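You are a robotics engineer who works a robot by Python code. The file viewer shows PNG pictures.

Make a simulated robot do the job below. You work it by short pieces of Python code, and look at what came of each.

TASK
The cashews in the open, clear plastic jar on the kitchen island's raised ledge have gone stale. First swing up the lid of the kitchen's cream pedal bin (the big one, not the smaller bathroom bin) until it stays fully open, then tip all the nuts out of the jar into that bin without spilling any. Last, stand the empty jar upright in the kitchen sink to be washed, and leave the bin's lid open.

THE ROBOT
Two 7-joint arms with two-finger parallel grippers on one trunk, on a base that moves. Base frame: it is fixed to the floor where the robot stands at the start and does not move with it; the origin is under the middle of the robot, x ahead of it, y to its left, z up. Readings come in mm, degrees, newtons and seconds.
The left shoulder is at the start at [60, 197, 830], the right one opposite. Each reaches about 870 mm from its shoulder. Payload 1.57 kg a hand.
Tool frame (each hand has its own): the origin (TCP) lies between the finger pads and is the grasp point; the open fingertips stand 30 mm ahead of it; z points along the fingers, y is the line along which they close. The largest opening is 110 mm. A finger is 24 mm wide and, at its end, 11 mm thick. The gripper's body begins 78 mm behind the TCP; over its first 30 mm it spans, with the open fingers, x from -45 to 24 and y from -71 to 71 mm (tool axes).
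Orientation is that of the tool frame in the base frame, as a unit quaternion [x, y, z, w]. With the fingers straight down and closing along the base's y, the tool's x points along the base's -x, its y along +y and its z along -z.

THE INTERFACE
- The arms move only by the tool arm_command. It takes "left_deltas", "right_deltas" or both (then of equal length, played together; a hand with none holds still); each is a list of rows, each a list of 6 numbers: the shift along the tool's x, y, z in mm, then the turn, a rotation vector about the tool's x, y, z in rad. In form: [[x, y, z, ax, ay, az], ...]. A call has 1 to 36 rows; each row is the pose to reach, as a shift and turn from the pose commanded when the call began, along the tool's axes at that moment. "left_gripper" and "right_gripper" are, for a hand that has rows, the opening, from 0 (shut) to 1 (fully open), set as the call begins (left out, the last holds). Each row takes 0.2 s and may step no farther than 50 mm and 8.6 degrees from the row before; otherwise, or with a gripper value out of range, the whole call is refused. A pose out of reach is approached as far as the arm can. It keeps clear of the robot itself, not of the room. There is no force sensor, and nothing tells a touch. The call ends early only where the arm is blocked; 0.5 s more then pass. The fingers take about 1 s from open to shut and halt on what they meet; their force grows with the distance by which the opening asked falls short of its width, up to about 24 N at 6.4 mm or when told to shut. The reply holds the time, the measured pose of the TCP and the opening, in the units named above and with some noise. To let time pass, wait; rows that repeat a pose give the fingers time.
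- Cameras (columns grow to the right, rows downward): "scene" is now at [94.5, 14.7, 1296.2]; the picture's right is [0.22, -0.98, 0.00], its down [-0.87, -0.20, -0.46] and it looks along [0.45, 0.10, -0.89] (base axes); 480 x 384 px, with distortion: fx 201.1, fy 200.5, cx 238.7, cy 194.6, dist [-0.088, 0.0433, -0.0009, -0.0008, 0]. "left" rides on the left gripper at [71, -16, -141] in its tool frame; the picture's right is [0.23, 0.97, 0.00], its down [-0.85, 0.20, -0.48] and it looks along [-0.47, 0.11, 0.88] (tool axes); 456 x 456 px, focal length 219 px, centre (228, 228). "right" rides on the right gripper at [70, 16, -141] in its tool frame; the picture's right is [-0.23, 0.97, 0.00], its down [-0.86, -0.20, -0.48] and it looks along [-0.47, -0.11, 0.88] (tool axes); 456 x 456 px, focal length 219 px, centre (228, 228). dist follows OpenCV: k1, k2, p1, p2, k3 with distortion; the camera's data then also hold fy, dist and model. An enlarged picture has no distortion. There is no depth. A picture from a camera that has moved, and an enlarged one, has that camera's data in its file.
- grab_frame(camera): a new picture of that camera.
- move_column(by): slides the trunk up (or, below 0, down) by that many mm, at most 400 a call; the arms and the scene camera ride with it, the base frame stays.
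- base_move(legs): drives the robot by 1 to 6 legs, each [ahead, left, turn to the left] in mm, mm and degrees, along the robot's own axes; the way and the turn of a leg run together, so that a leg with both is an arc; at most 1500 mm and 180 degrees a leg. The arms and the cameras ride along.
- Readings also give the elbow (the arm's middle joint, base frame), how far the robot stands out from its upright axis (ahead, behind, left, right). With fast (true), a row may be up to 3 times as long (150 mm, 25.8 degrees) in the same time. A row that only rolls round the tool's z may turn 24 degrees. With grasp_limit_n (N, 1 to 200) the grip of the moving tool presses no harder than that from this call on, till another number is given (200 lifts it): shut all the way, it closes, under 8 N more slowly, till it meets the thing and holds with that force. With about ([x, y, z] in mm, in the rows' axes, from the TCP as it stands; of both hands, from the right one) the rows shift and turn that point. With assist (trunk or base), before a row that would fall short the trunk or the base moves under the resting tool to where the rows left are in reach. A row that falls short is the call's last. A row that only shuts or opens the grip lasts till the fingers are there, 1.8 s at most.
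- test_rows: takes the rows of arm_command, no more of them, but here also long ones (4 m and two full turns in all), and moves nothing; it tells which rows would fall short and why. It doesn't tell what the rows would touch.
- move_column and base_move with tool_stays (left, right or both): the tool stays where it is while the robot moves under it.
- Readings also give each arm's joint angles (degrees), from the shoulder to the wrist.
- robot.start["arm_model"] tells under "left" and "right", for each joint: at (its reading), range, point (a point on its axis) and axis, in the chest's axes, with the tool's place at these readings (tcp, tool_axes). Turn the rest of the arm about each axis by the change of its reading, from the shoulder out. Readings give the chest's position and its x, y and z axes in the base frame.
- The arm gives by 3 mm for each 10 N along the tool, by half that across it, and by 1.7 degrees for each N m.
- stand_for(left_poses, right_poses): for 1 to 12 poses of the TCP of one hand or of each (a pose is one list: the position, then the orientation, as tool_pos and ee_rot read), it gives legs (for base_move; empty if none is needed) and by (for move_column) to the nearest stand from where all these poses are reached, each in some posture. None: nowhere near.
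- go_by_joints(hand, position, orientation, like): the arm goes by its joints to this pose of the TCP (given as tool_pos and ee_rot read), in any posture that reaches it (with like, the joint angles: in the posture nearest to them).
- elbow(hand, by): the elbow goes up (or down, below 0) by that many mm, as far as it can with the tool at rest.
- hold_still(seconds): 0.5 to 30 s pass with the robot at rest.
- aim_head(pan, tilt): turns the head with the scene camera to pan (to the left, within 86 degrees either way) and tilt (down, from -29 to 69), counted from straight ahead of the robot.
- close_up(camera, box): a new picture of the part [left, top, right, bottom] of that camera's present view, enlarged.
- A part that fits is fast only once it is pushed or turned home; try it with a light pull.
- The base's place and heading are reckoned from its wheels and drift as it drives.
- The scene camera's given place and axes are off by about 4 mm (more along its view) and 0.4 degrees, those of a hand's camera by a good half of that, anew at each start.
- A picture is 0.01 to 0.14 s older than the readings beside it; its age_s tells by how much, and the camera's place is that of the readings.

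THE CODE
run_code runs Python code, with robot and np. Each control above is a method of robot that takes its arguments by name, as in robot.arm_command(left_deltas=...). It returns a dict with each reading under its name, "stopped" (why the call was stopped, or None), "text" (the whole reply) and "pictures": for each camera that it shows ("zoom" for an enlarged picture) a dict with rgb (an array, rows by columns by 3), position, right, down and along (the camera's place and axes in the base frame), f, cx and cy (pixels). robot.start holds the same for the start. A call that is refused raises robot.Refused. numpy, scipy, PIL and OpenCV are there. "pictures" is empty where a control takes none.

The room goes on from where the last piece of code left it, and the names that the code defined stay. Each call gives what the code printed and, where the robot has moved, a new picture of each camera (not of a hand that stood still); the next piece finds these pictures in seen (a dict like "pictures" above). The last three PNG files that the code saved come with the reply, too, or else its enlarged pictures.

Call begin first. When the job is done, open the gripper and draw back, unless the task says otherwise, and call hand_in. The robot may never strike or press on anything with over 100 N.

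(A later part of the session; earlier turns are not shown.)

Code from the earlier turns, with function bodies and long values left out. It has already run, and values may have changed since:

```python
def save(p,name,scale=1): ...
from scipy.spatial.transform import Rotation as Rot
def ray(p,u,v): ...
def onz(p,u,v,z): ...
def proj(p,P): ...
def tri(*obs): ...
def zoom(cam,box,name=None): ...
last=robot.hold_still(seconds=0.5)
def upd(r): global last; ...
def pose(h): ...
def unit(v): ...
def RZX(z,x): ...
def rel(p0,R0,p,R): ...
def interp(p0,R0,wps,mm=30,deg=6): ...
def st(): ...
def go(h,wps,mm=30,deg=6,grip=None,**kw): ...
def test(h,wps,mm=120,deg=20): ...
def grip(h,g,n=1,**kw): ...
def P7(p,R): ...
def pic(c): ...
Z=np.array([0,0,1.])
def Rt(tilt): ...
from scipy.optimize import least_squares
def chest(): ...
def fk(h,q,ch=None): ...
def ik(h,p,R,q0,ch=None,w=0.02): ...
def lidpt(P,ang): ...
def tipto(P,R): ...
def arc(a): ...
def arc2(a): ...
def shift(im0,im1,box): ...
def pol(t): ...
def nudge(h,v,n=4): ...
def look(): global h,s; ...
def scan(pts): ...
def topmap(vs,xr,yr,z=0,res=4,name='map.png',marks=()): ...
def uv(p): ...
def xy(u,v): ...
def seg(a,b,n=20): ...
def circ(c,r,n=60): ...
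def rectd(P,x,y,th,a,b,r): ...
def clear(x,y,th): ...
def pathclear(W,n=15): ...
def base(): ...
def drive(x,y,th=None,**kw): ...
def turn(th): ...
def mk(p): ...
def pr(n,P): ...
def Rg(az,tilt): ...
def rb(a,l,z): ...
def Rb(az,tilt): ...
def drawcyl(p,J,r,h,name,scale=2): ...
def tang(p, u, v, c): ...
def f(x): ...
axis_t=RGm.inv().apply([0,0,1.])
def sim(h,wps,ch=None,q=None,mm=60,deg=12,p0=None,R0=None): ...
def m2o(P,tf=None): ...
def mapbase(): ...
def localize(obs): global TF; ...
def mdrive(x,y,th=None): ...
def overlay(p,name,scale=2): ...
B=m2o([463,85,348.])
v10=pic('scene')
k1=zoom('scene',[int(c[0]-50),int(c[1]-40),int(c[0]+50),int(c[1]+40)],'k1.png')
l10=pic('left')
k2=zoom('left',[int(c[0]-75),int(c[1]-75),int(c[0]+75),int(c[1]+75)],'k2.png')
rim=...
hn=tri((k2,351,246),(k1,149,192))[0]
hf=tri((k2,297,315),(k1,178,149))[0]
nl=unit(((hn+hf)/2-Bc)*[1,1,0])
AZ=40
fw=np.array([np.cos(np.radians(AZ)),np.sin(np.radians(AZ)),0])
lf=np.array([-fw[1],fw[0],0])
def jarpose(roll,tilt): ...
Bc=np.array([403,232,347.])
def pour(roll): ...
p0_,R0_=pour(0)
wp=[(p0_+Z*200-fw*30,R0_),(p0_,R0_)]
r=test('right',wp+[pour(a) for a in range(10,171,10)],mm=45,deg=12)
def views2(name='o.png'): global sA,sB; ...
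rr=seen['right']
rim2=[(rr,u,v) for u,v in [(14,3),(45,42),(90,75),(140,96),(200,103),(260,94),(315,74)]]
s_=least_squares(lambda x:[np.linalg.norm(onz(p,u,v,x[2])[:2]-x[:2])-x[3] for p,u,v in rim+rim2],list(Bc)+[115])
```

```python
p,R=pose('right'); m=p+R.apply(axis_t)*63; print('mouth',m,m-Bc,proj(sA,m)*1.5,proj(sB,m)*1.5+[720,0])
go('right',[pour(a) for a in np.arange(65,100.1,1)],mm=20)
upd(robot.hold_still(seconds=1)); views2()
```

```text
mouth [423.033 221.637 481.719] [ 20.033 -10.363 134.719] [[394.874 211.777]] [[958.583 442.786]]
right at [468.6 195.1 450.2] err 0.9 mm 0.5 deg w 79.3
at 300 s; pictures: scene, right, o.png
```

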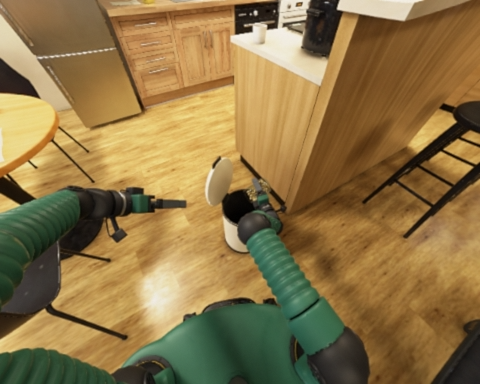

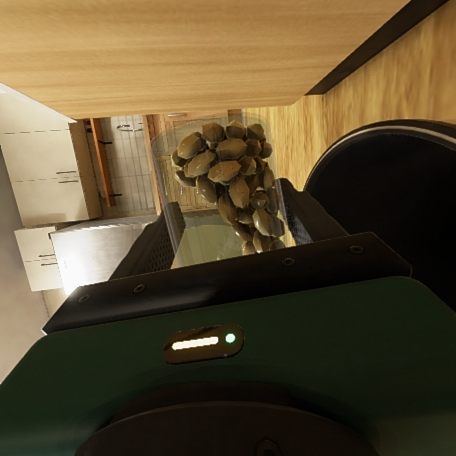

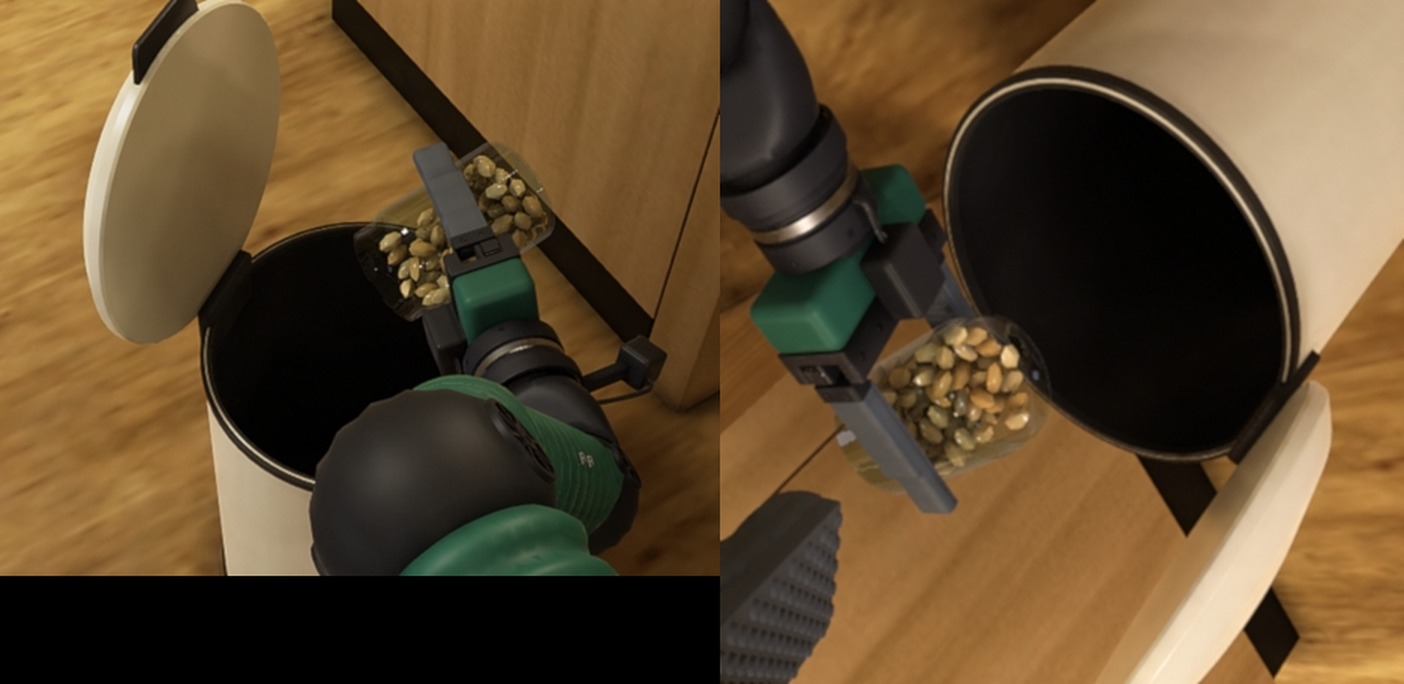

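```python
go('right',[pour(a) for a in np.arange(100.7,118.1,0.7)],mm=20)
upd(robot.hold_still(seconds=0.7)); i1=views2(None)
go('right',[pour(a) for a in np.arange(118.7,135.1,0.7)],mm=20)
upd(robot.hold_still(seconds=1)); i2=views2(None)
save(np.vstack([i1,i2]),'o.png',1.3); st()
```

```text
right at [458.  205.3 451.7] err 1.3 mm 0.4 deg w 79.3
right at [442.  214.7 449.1] err 2.0 mm 0.2 deg w 79.4
t 313.6; left_tool_pos [67.9, 355.9, 721.2]; left_ee_rot [-0.148, 0.915, -0.16, 0.339]; left_gripper_width 109.9; left_joint angles [19.7, 7.0, 5.6, 117.7, 55.0, 50.2, -67.4]; left_elbow [-273.6, 191.8, 1043.9]
right_tool_pos [442.2, 214.4, 449.1]; right_ee_rot [0.721, -0.034, 0.51, -0.468]; right_gripper_width 79.4; right_joint angles [-25.9, 88.4, -32.6, 86.9, 17.8, -71.9, -105.4]; right_elbow [81.7, 81.3, 717.8]
robot x, y, heading [-245.2, -60.3, 36.4]; stands out [749.0, 324.0, 346.0, 299.0]; chest position [-245.8, -60.1, 740.6];
at 314 s; pictures: scene, right, o.png
```

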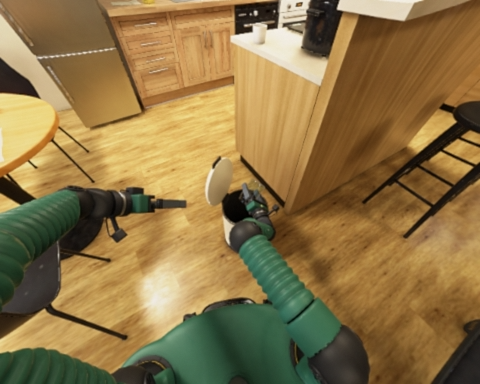

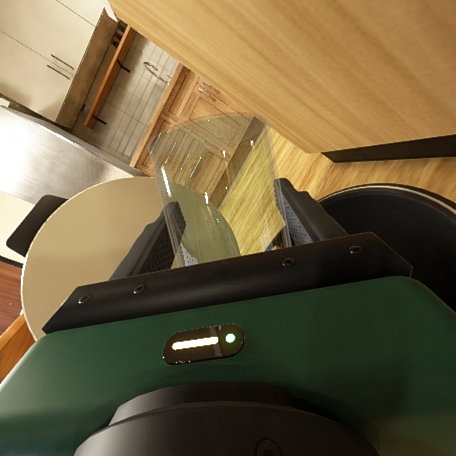

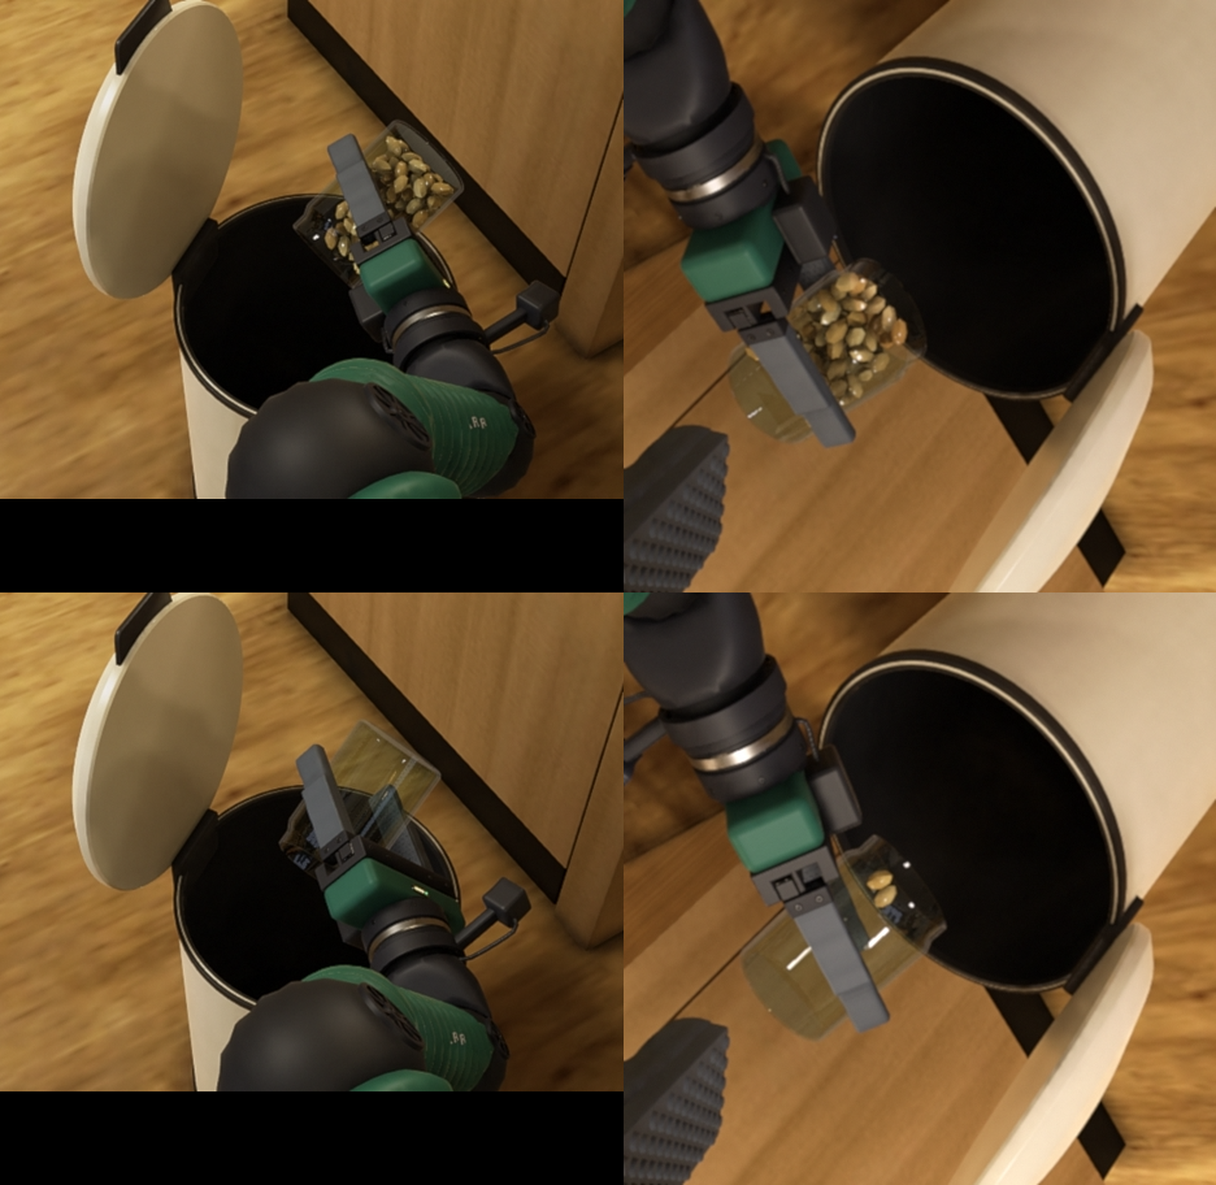

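```python
go('right',[pour(a) for a in np.arange(136,170.1,1.0)],mm=20)
upd(robot.hold_still(seconds=1)); views2(); st()
```

```text
right at [417.  233.9 452. ] err 2.1 mm 0.2 deg w 79.4
t 321.9; left_tool_pos [67.8, 356.0, 721.2]; left_ee_rot [-0.148, 0.915, -0.16, 0.339]; left_gripper_width 109.9; left_joint angles [19.7, 7.0, 5.7, 117.7, 55.1, 50.2, -67.4]; left_elbow [-273.6, 191.8, 1043.9]
right_tool_pos [417.1, 233.9, 451.9]; right_ee_rot [0.665, 0.179, 0.656, -0.308]; right_gripper_width 79.4; right_joint angles [-26.2, 89.4, -27.3, 85.4, 21.5, -77.8, -146.4]; right_elbow [77.7, 84.9, 712.3]
robot x, y, heading [-245.2, -60.3, 36.4]; stands out [742.0, 324.0, 346.0, 299.0]; chest position [-245.9, -60.1, 740.7];
at 322 s; pictures: scene, right, o.png
```

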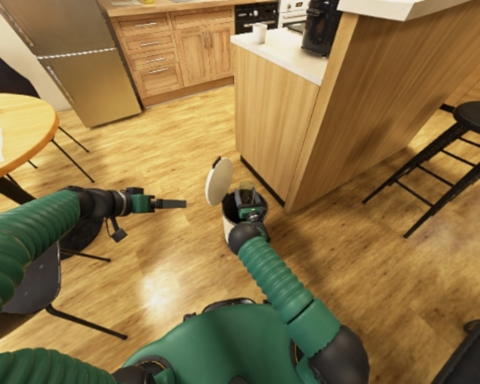

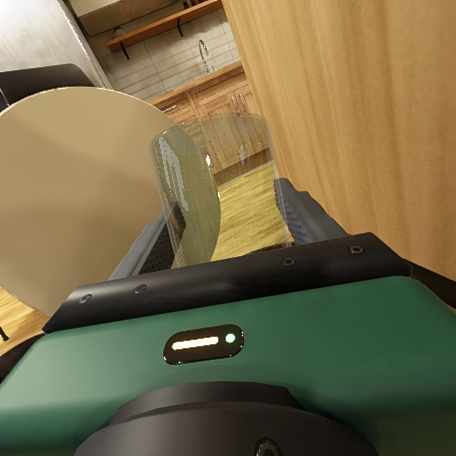

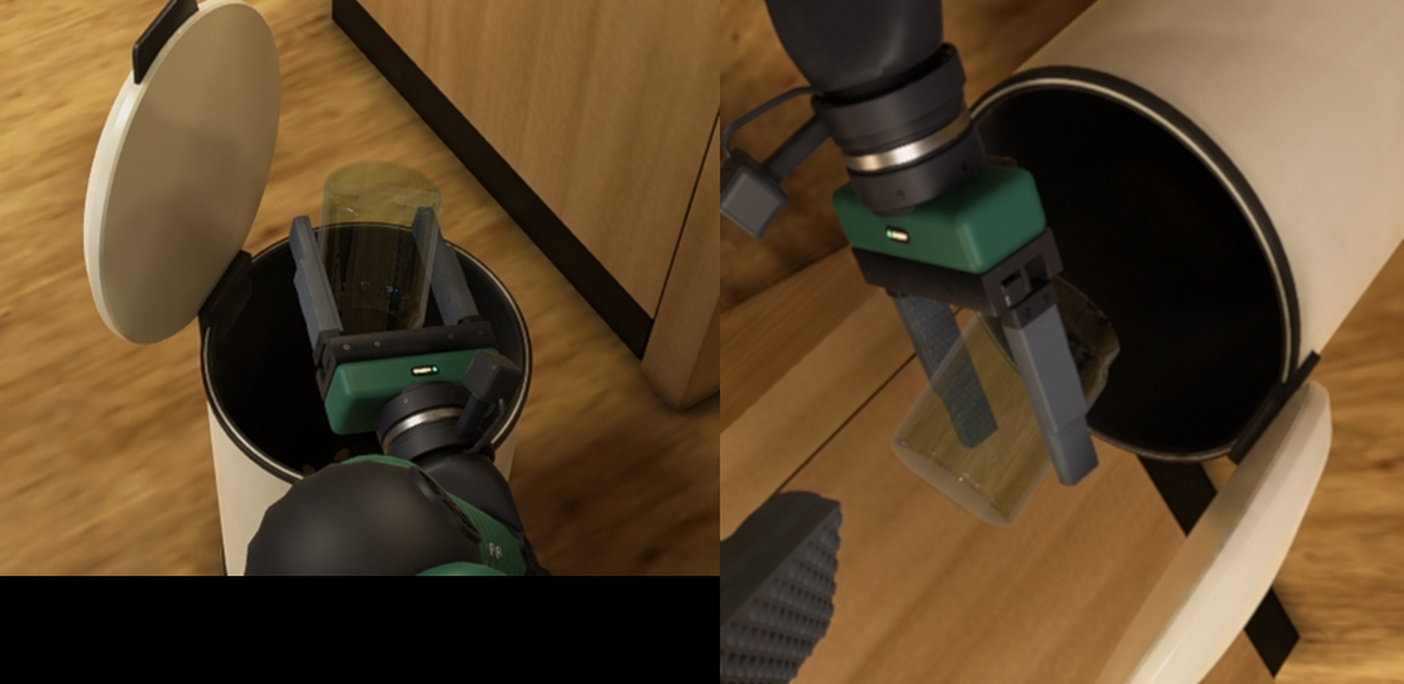

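```python
go('right',[pour(a) for a in np.arange(166,119,-4.)],mm=20); i1=views2(None)
go('right',[pour(a) for a in np.arange(115,-1,-5.)],mm=20); i2=views2(None)
save(np.vstack([i1,i2]),'o.png',1.3); st()
```

```text
right at [455.4 207.5 451.8] err 1.1 mm 0.5 deg w 79.4
right at [449.  198.7 464.9] err 1.2 mm 0.6 deg w 79.4
t 330.2; left_tool_pos [68.2, 355.6, 721.3]; left_ee_rot [-0.148, 0.916, -0.161, 0.338]; left_gripper_width 109.9; left_joint angles [19.0, 6.9, 5.0, 117.5, 55.0, 50.5, -67.2]; left_elbow [-273.2, 189.4, 1045.4]
right_tool_pos [449.0, 198.7, 464.9]; right_ee_rot [-0.28, 0.769, 0.201, 0.538]; right_gripper_width 79.4; right_joint angles [21.4, 69.3, 22.7, 96.6, -9.9, -50.1, -18.9]; right_elbow [207.7, -88.6, 819.6]
robot x, y, heading [-245.2, -60.3, 36.5]; stands out [749.0, 324.0, 345.0, 363.0]; chest position [-244.6, -62.0, 737.7];
at 330 s; pictures: scene, right, o.png
```

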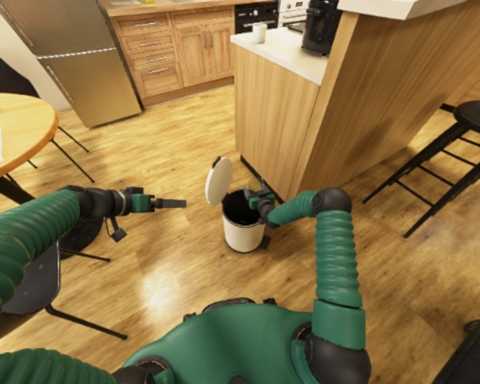

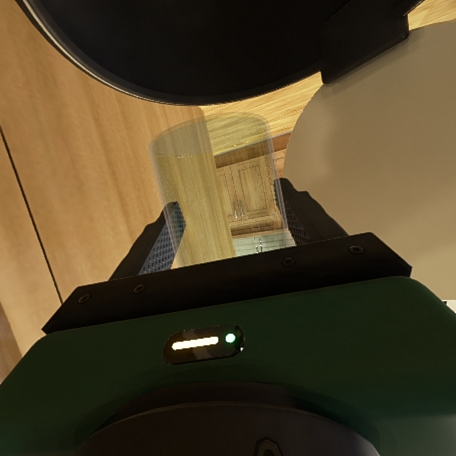

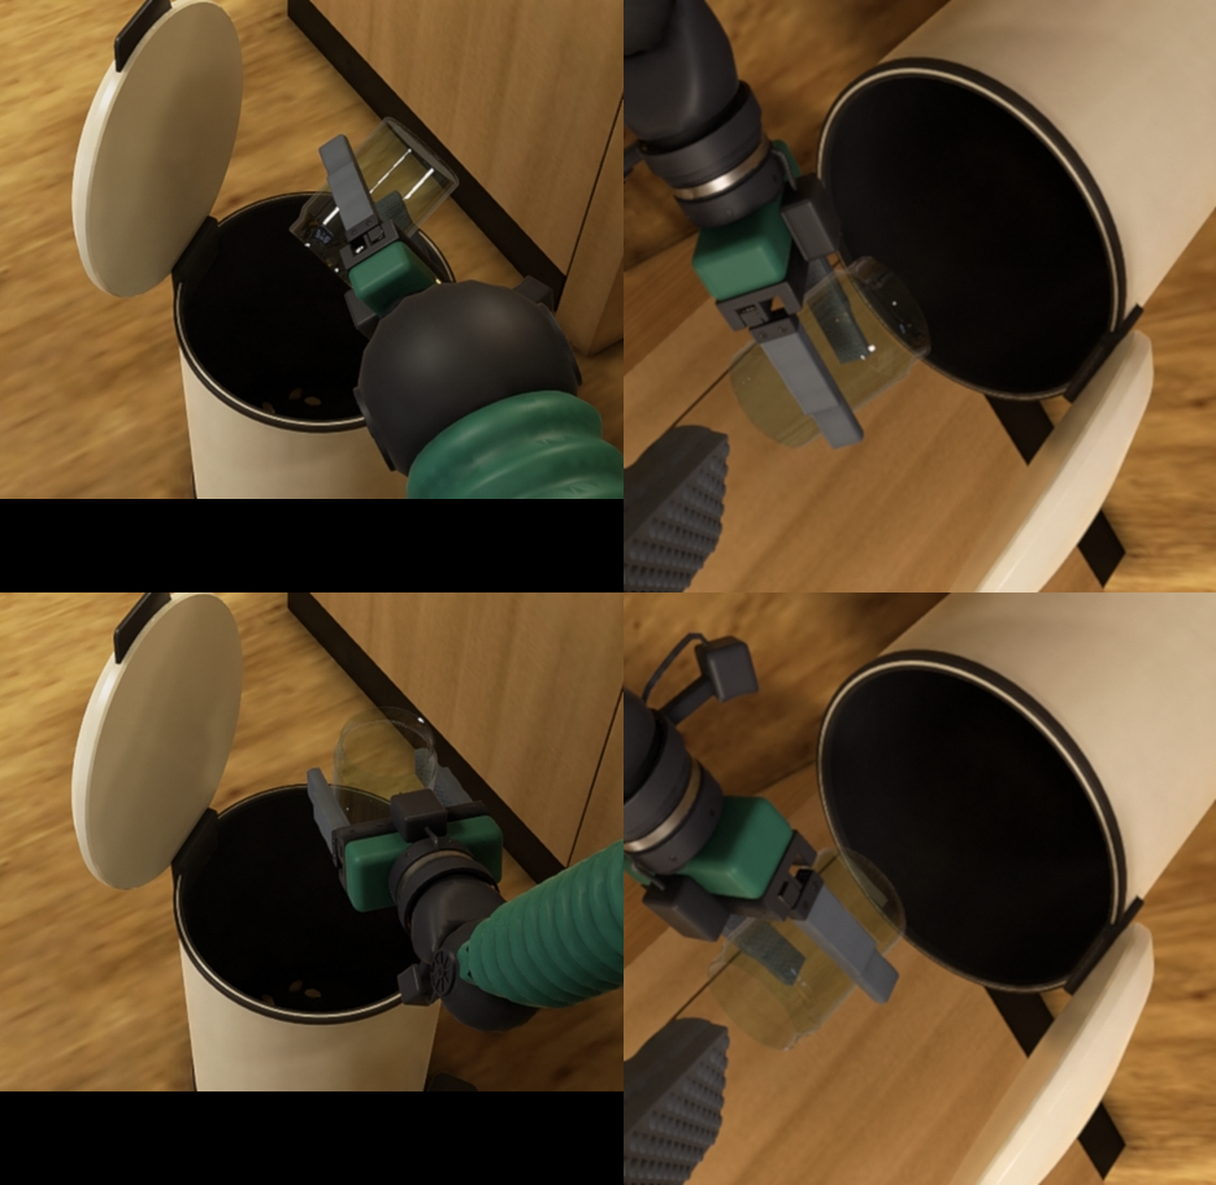

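```python
go('right',[(pour(0)[0]+Z*200-fw*30,pour(0)[1]),(rb(590,-300,720),Rb(-8,20))],mm=25)
upd(robot.move_column(by=150))
pl=np.r_[Bc[:2]+fw*30-lf*10,760]; Rl=RZX([0,0,-1],-fw)
wp=[(rb(560,80,860),Rb(-20,70)),(pl,Rl)]
r=test('left',wp,mm=40,deg=8); print(pose('right')[0],pl)
```

```text
right at [408.2  47.4 719.6] err 2.2 mm 0.5 deg w 79.4
Traceback (most recent call last):
  File "code68", line 4, in <module>
    pl=np.r_[Bc[:2]+fw*30-lf*10,760]; Rl=RZX([0,0,-1],-fw)
             ~~~~~~^~~~~~
ValueError: operands could not be broadcast together with shapes (2,) (3,)
at 336 s; pictures: scene, right, left
```

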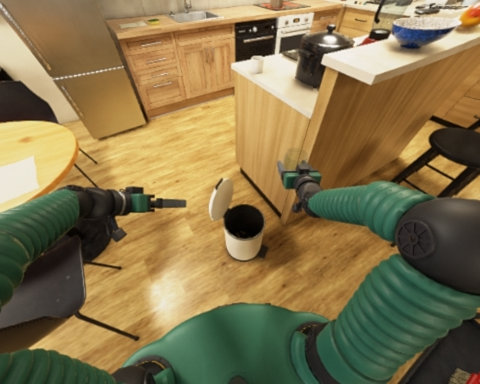

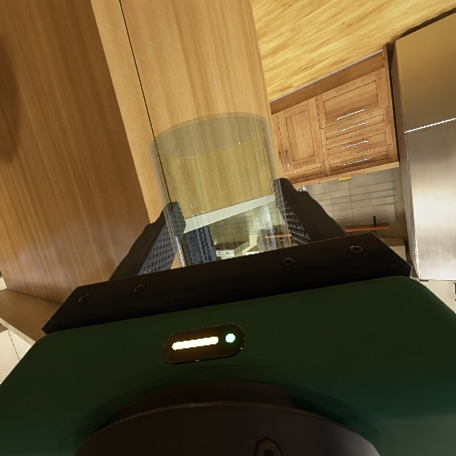

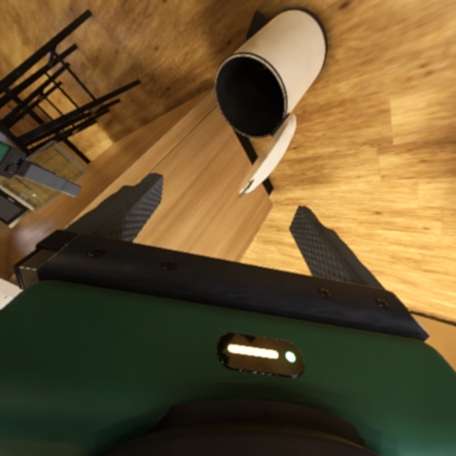

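```python
f1=zoom('scene',[195,185,300,269]); f2=zoom('scene',[140,215,300,320]); f3=zoom('left',[190,0,350,160])
pl=rb(610,-40,800); Rl=RZX(Bc-Z*200-pl,-fw)
wp=[(rb(560,80,860),Rb(-35,62)),(pl,Rl)]
r=test('left',wp,mm=40,deg=8); print(pose('right')[0],pl)
save(np.hstack([f1['rgb'],f2['rgb']]),'o.png',1.8); save(f3,'o2.png',1.6)
```

```text
10 rows: every row is in reach
[407.4  48.2 868.3] [268.946 270.388 800.   ]
at 336 s; pictures: scene, o.png, o2.png
```

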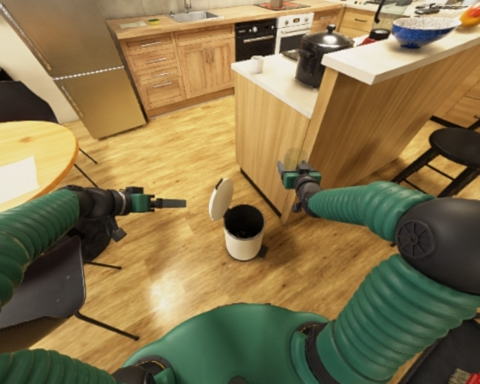

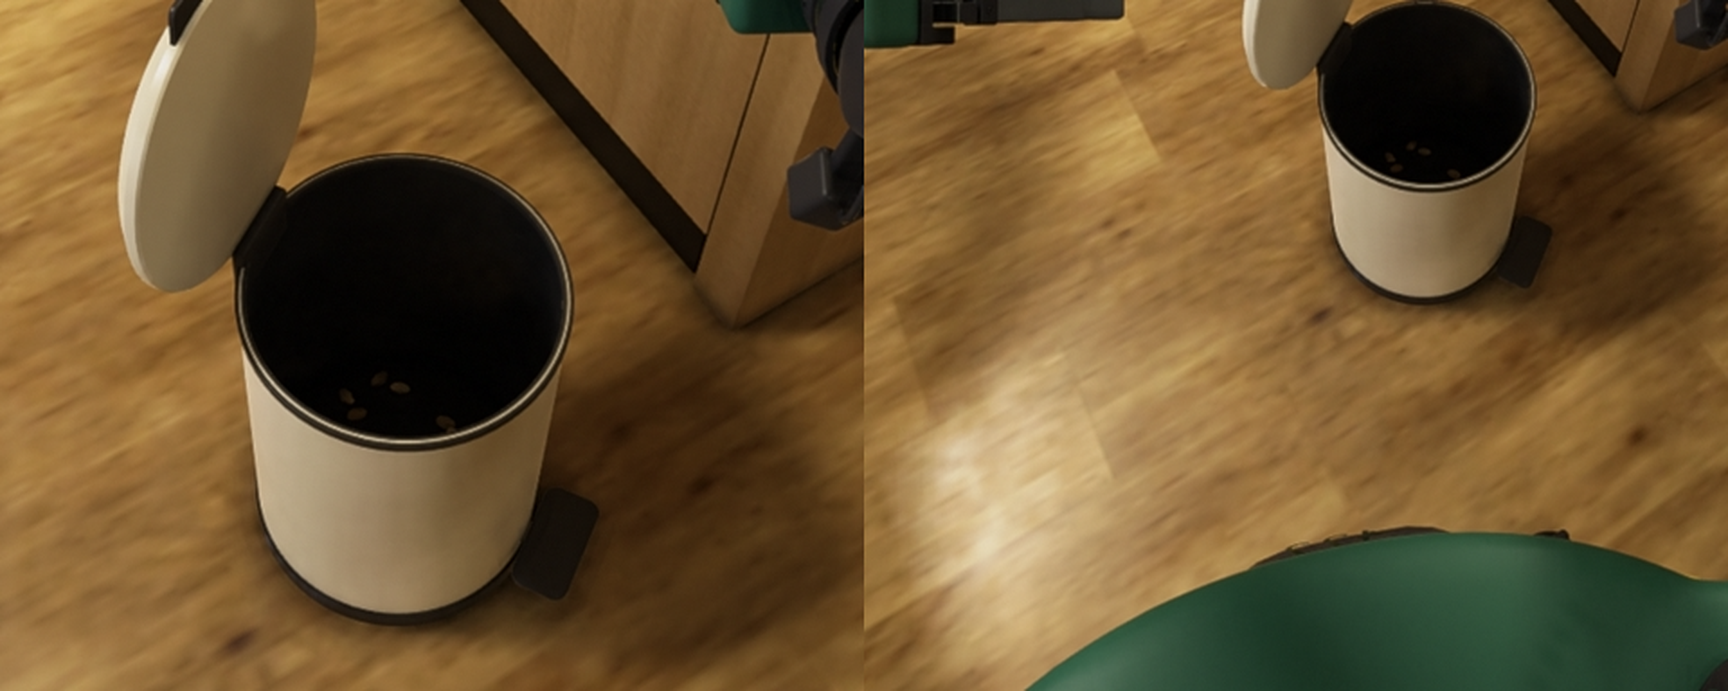

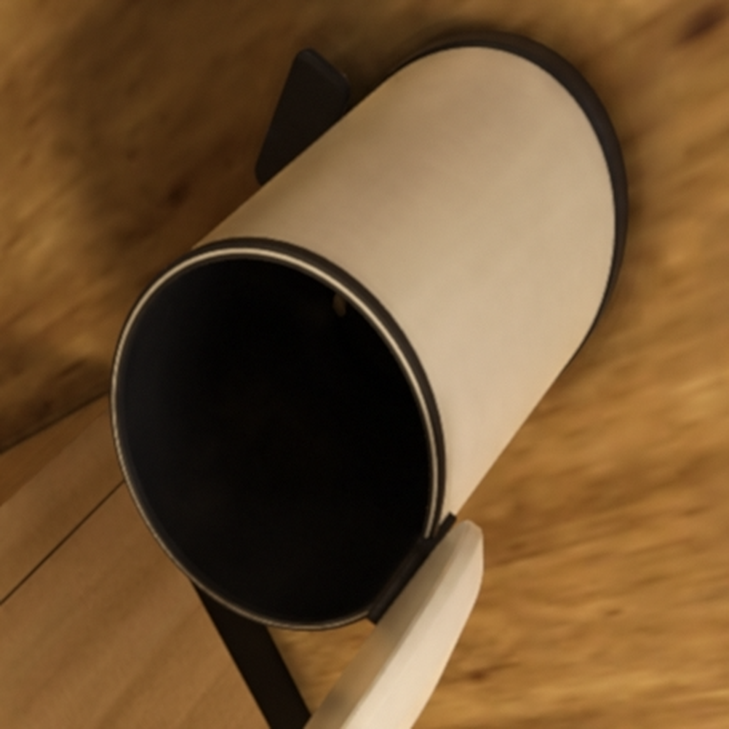

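```python
go('left',wp,mm=30)
l11=pic('left'); c=proj(l11,Bc-Z*150)[0]
f4=zoom('left',[int(c[0]-60),int(c[1]-60),int(c[0]+60),int(c[1]+60)])
save((255*(f4['rgb']/255.)**0.55).astype(np.uint8),'o.png',1.8)
```

```text
left at [269.4 268.3 800.2] err 2.1 mm 0.4 deg w 109.9
at 339 s; pictures: scene, left, o.png
```

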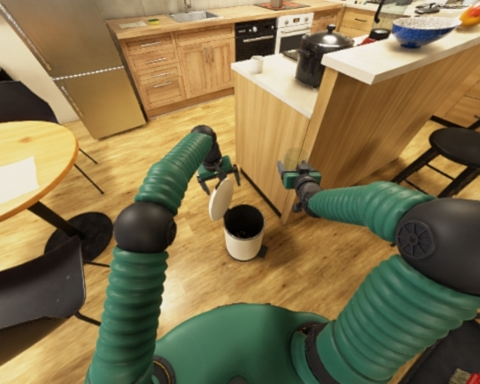

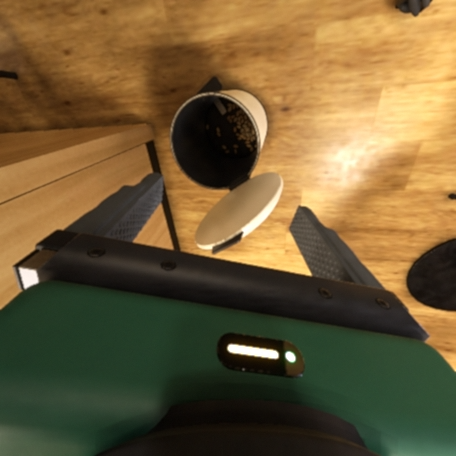

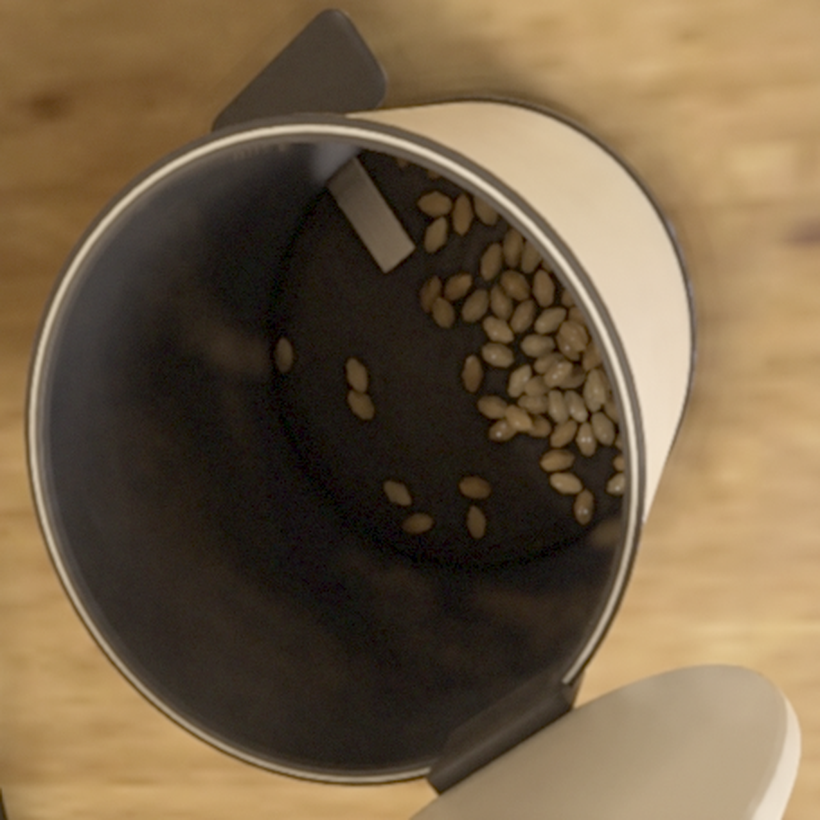

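```python
f5=zoom('left',[90,20,250,180]); f6=zoom('left',[230,20,440,230])
save(np.hstack([f5['rgb'],f6['rgb']]),'f.png',1.8)
upd(robot.move_column(by=1138-last['chest position'][2]))
go('left',[(rb(480,160,1030),Rb(-15,80)),(rb(330,190,940),Rb(0,90))],mm=35)
go('right',[(rb(570,-140,1100),Rb(12,20))],mm=25)
upd(robot.aim_head(pan=0,tilt=55)); st()
v11=pic('scene'); l12=pic('left'); save(v11,'o.png',2)
```

```text
left at [-95.2 289.3 938.6] err 2.7 mm 0.4 deg w 109.9
right at [ 294.6  165.8 1098.6] err 2.6 mm 0.2 deg w 79.4
t 349.0; left_tool_pos [-95.3, 289.7, 938.5]; left_ee_rot [-0.313, 0.95, 0.001, 0.002]; left_gripper_width 109.9; left_joint angles [-8.4, 10.7, -8.1, 141.8, 3.3, 27.3, -2.5]; left_elbow [-237.5, 176.9, 1439.1]
right_tool_pos [294.8, 165.7, 1098.8]; right_ee_rot [-0.334, 0.749, 0.232, 0.523]; right_gripper_width 79.4; right_joint angles [32.9, 16.0, 38.0, 138.2, -5.6, -40.0, -7.6]; right_elbow [29.5, -155.3, 1436.9]
robot x, y, heading [-245.2, -60.3, 36.4]; stands out [611.0, 324.0, 308.0, 299.0]; chest position [-244.4, -60.8, 1141.2];
at 349 s; pictures: scene, right, left, f.png, o.png
```

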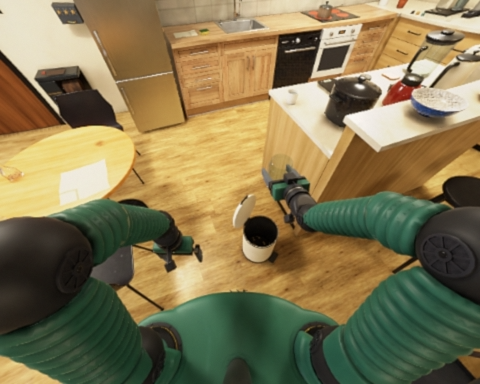

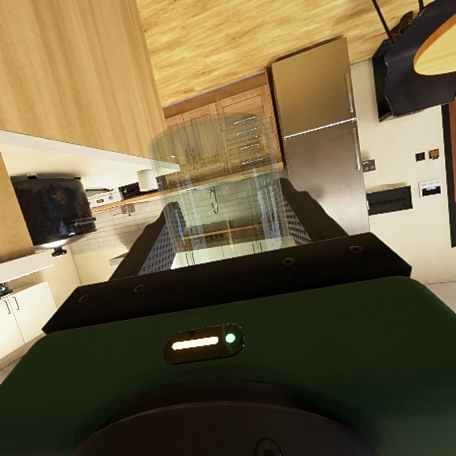

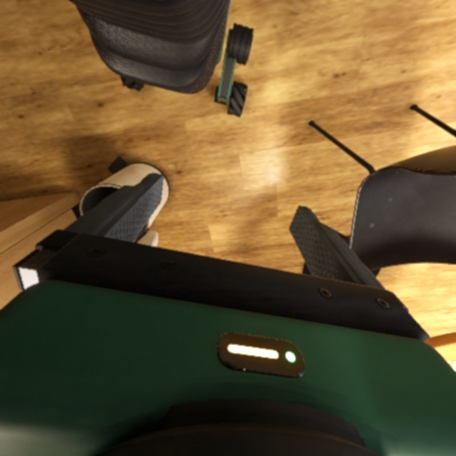

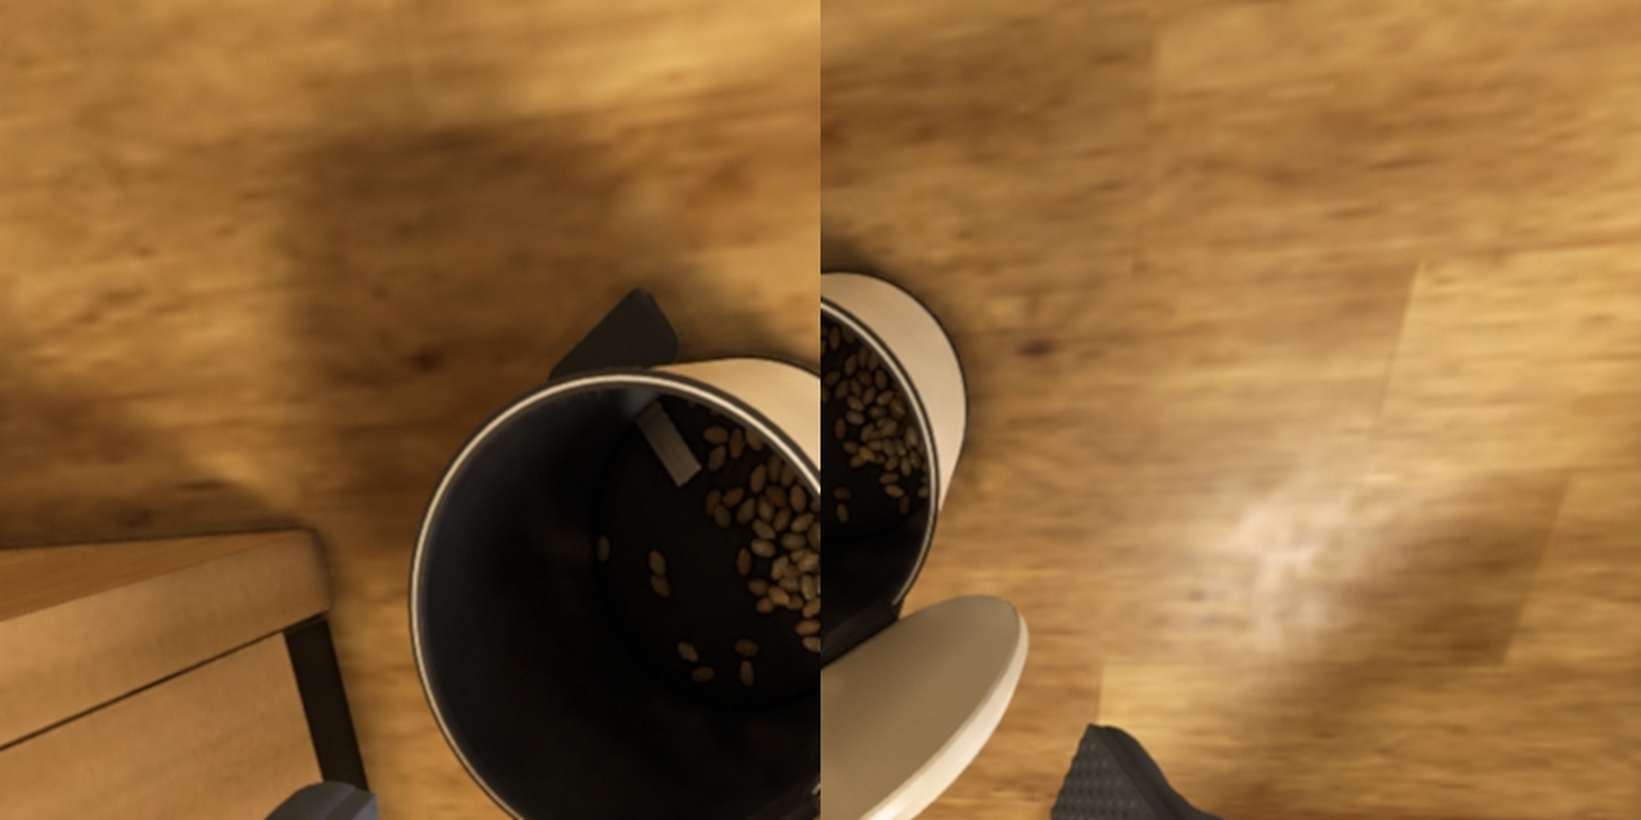

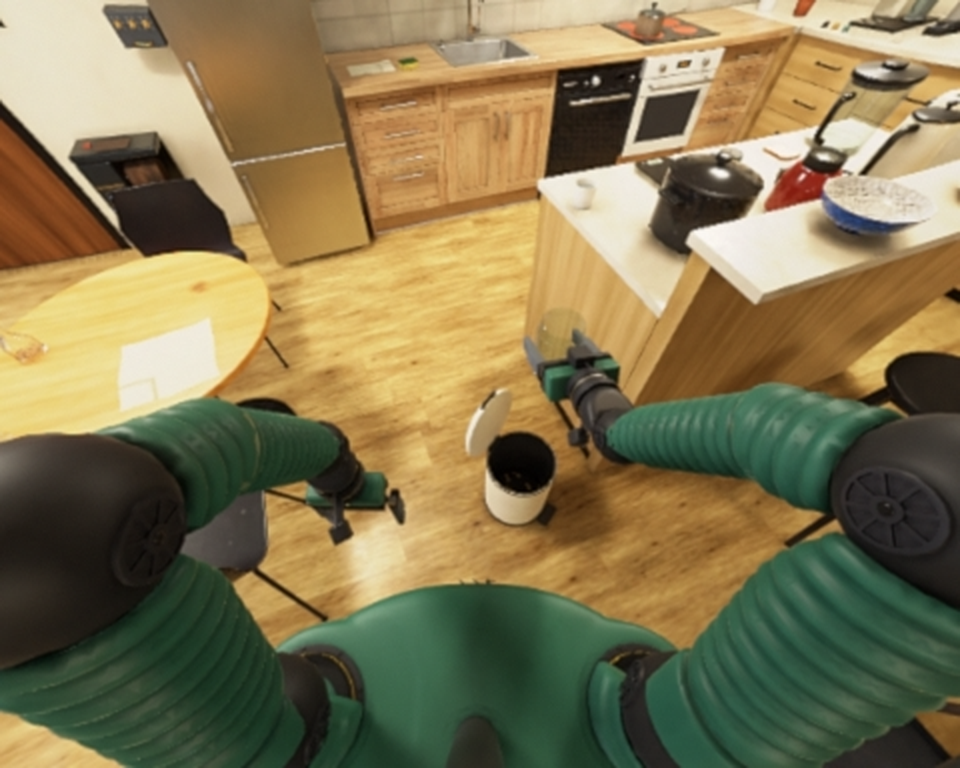

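```python
localize([(v11,[-360,255,0],(163,309.5)),(l12,[-360,255,0],(311,123)),(v11,[140,1390,0],(143,182.5)),(v11,[320,1800,0],(140,155)),(v11,[463,85,346],(260,230.5))])
mdrive(-169,-292,62.4)
if not last['stopped']: mdrive(-86,50,62.4)
overlay(pic('left'),'o.png'); overlay(pic('scene'),'o2.png')
```

```text
TF [-65.734 212.543  -8.535] res [-0.5 -1.4  0.5 -1.   0.2 -0.1 -0.5 -0.5  1.  -0.5] base in map [-136.985 -296.457   44.935]
base [-280.3  -50.8   54.1]
base [-143.2  271.7   53.9]
at 354 s; pictures: scene, right, left, o.png, o2.png
```

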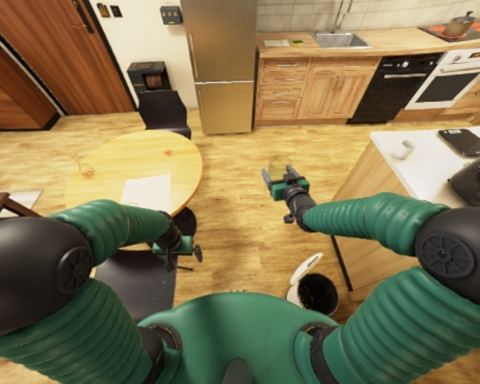

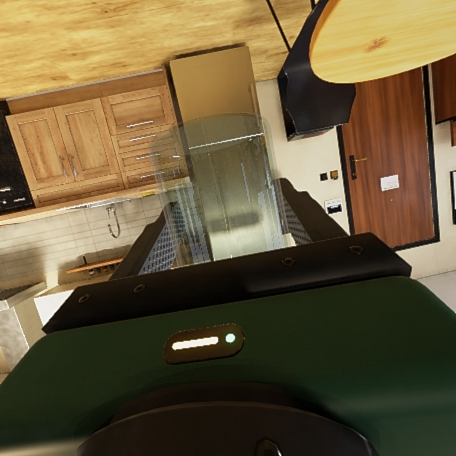

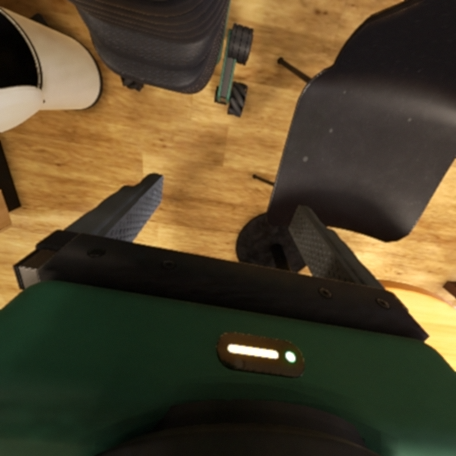

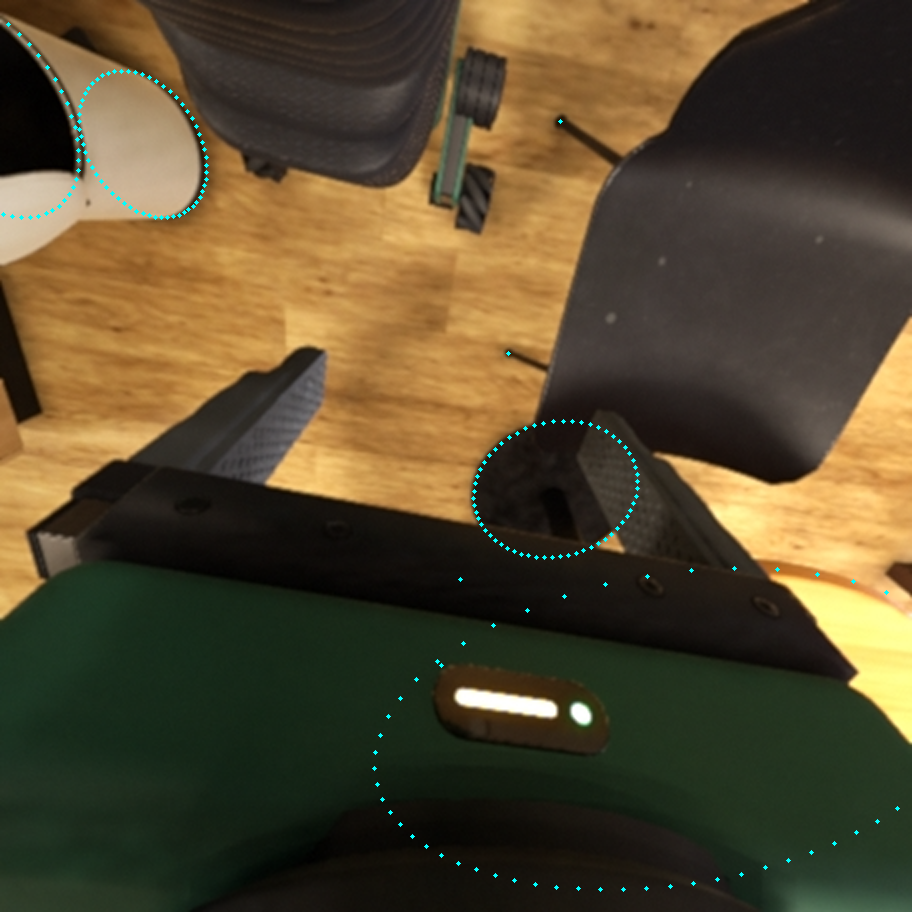

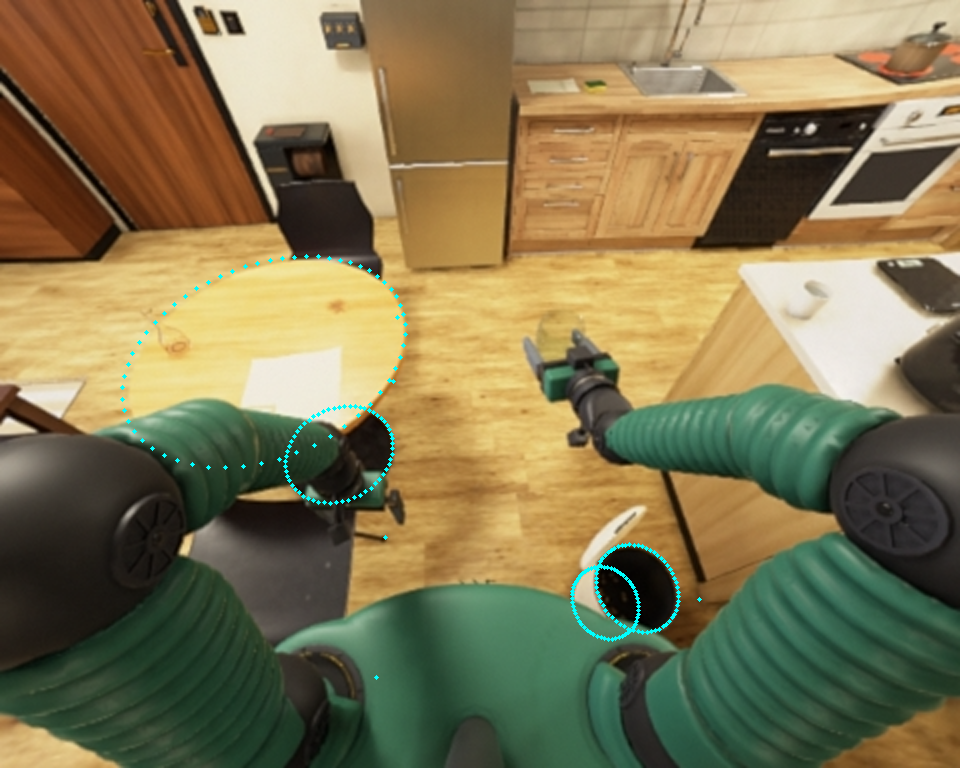

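```python
mdrive(54,302,57)
if not last['stopped']: mdrive(257,601)
if not last['stopped']: mdrive(800,1150)
if not last['stopped']:
    go('left',[(rb(330,230,1120),Rb(0,90))],mm=40)
    mdrive(*xy(600,1550),66)
if not last['stopped']: mdrive(*xy(1120,1620))
upd(robot.aim_head(pan=0,tilt=45))
v12=pic('scene'); save(v12,'o.png',2)
```

```text
base [ 40.1 510.3  48.1]
base [278.2 770.   48. ]
base [ 906.3 1234.2   46.7]
left at [ 963.4 1631.8 1119.8] err 1.9 mm 0.2 deg w 109.9
base [1267.4 1209.1   56.9]
base [1750.5  968.5   55.9]
at 374 s; pictures: scene, right, left, o.png
```

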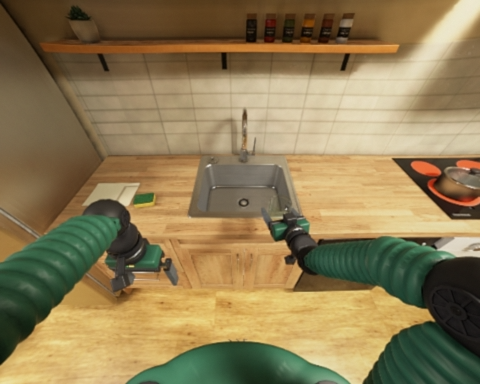

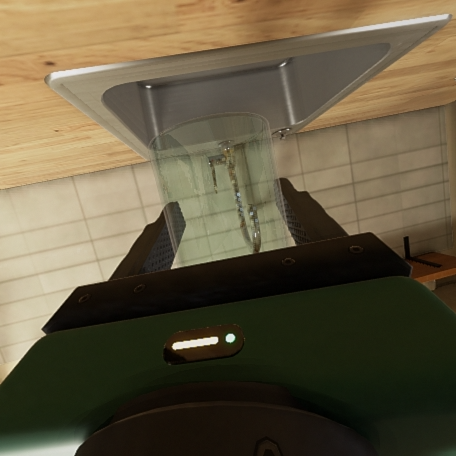

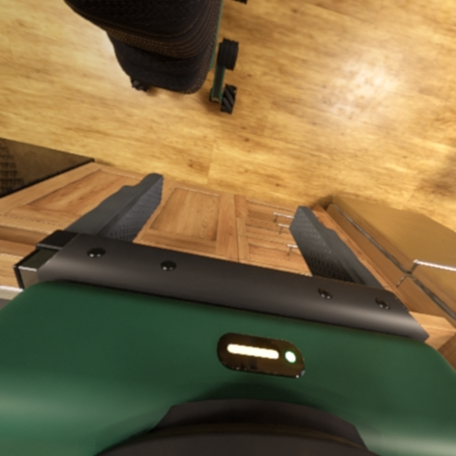

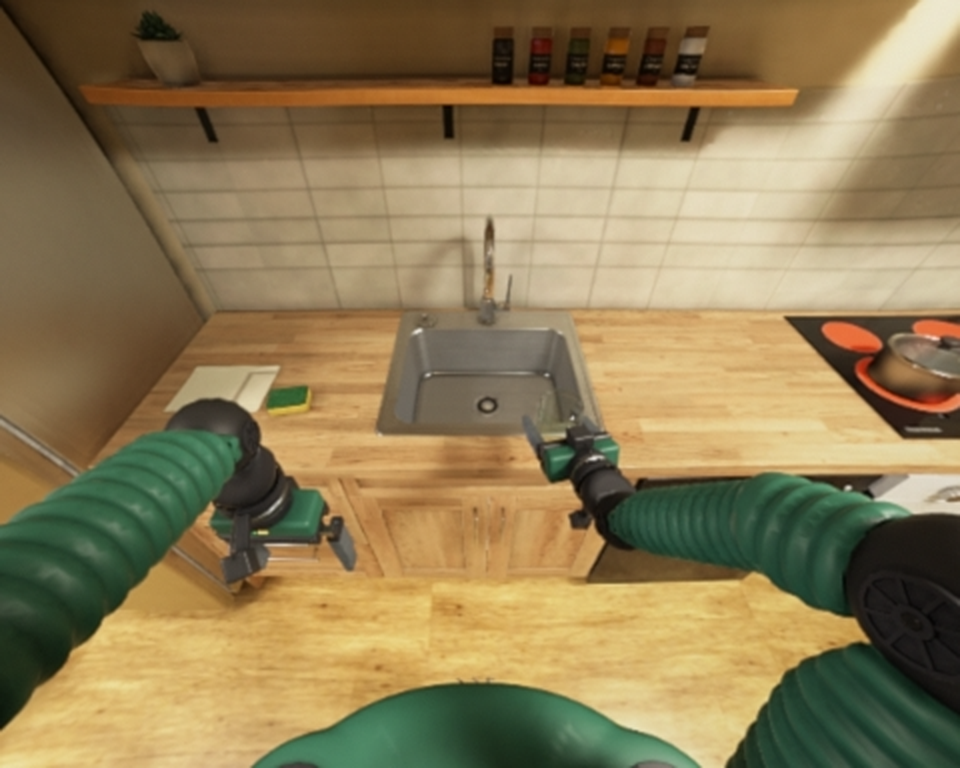

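```python
def torb(P):
    b=base(); c,s=np.cos(np.radians(b[2])),np.sin(np.radians(b[2])); D=np.array(P[:2])-b[:2]; return np.round([c*D[0]+s*D[1],-s*D[0]+c*D[1],P[2]])
rr=seen['right']
X,e=tri((v12,188.3,216.8),(rr,452,14)); print('front left',torb(X),e); zc=X[2]
print('front right',torb(onz(rr,46,78,zc)),'back',torb(onz(v12,202,156,zc)),torb(onz(v12,285.5,156,zc)),'counter edge',torb(onz(v12,230,238,zc-3)),torb(onz(v12,400,236,zc-3)))
m1=zoom('scene',[175,100,315,225],'m1.png')
```

```text
front left [700. 235. 903.] [3.1, 3.1]
front right [ 711. -295.  903.] back [1189.  238.  903.] [1193. -294.  903.] counter edge [585.  39. 900.] [ 589. -711.  900.]
at 374 s; pictures: m1.png
```

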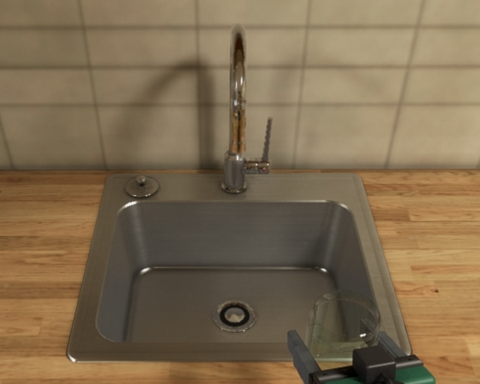

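```python
for q in [(103,340),(122,203),(345,202)]: print('basin',torb(onz(m1,*q,zc)))
go('right',[(rb(570,-260,1130),Rb(0,20))],mm=25)
upd(robot.base_move(legs=[[190,0,0]]))
upd(robot.aim_head(pan=0,tilt=55))
S=rb(740,-30,720)
pl=rb(540,170,1130); Rl=RZX(S-pl,rb(-1,0.3,0)-rb(0,0,0))
r=test('left',[(pl,Rl)],mm=40,deg=8)
if 'every row' in r['text']: go('left',[(pl,Rl)],mm=30)
v13=pic('scene'); l13=pic('left')
c=proj(v13,S)[0]; m2=zoom('scene',[int(c[0]-85),int(c[1]-85),int(c[0]+85),int(c[1]+51)]); save(m2,'m2.png',2)
save(l13,'m3.png',2)
```

```text
basin [733. 188. 903.]
basin [1091.  200.  903.]
basin [1097. -247.  903.]
right at [2283.  1294.8 1128.3] err 2.5 mm 0.2 deg w 79.4
6 rows: every row is in reach
left at [2015.1 1670.9 1131.8] err 1.9 mm 0.4 deg w 109.9
at 381 s; pictures: scene, right, left, m2.png, m3.png
```

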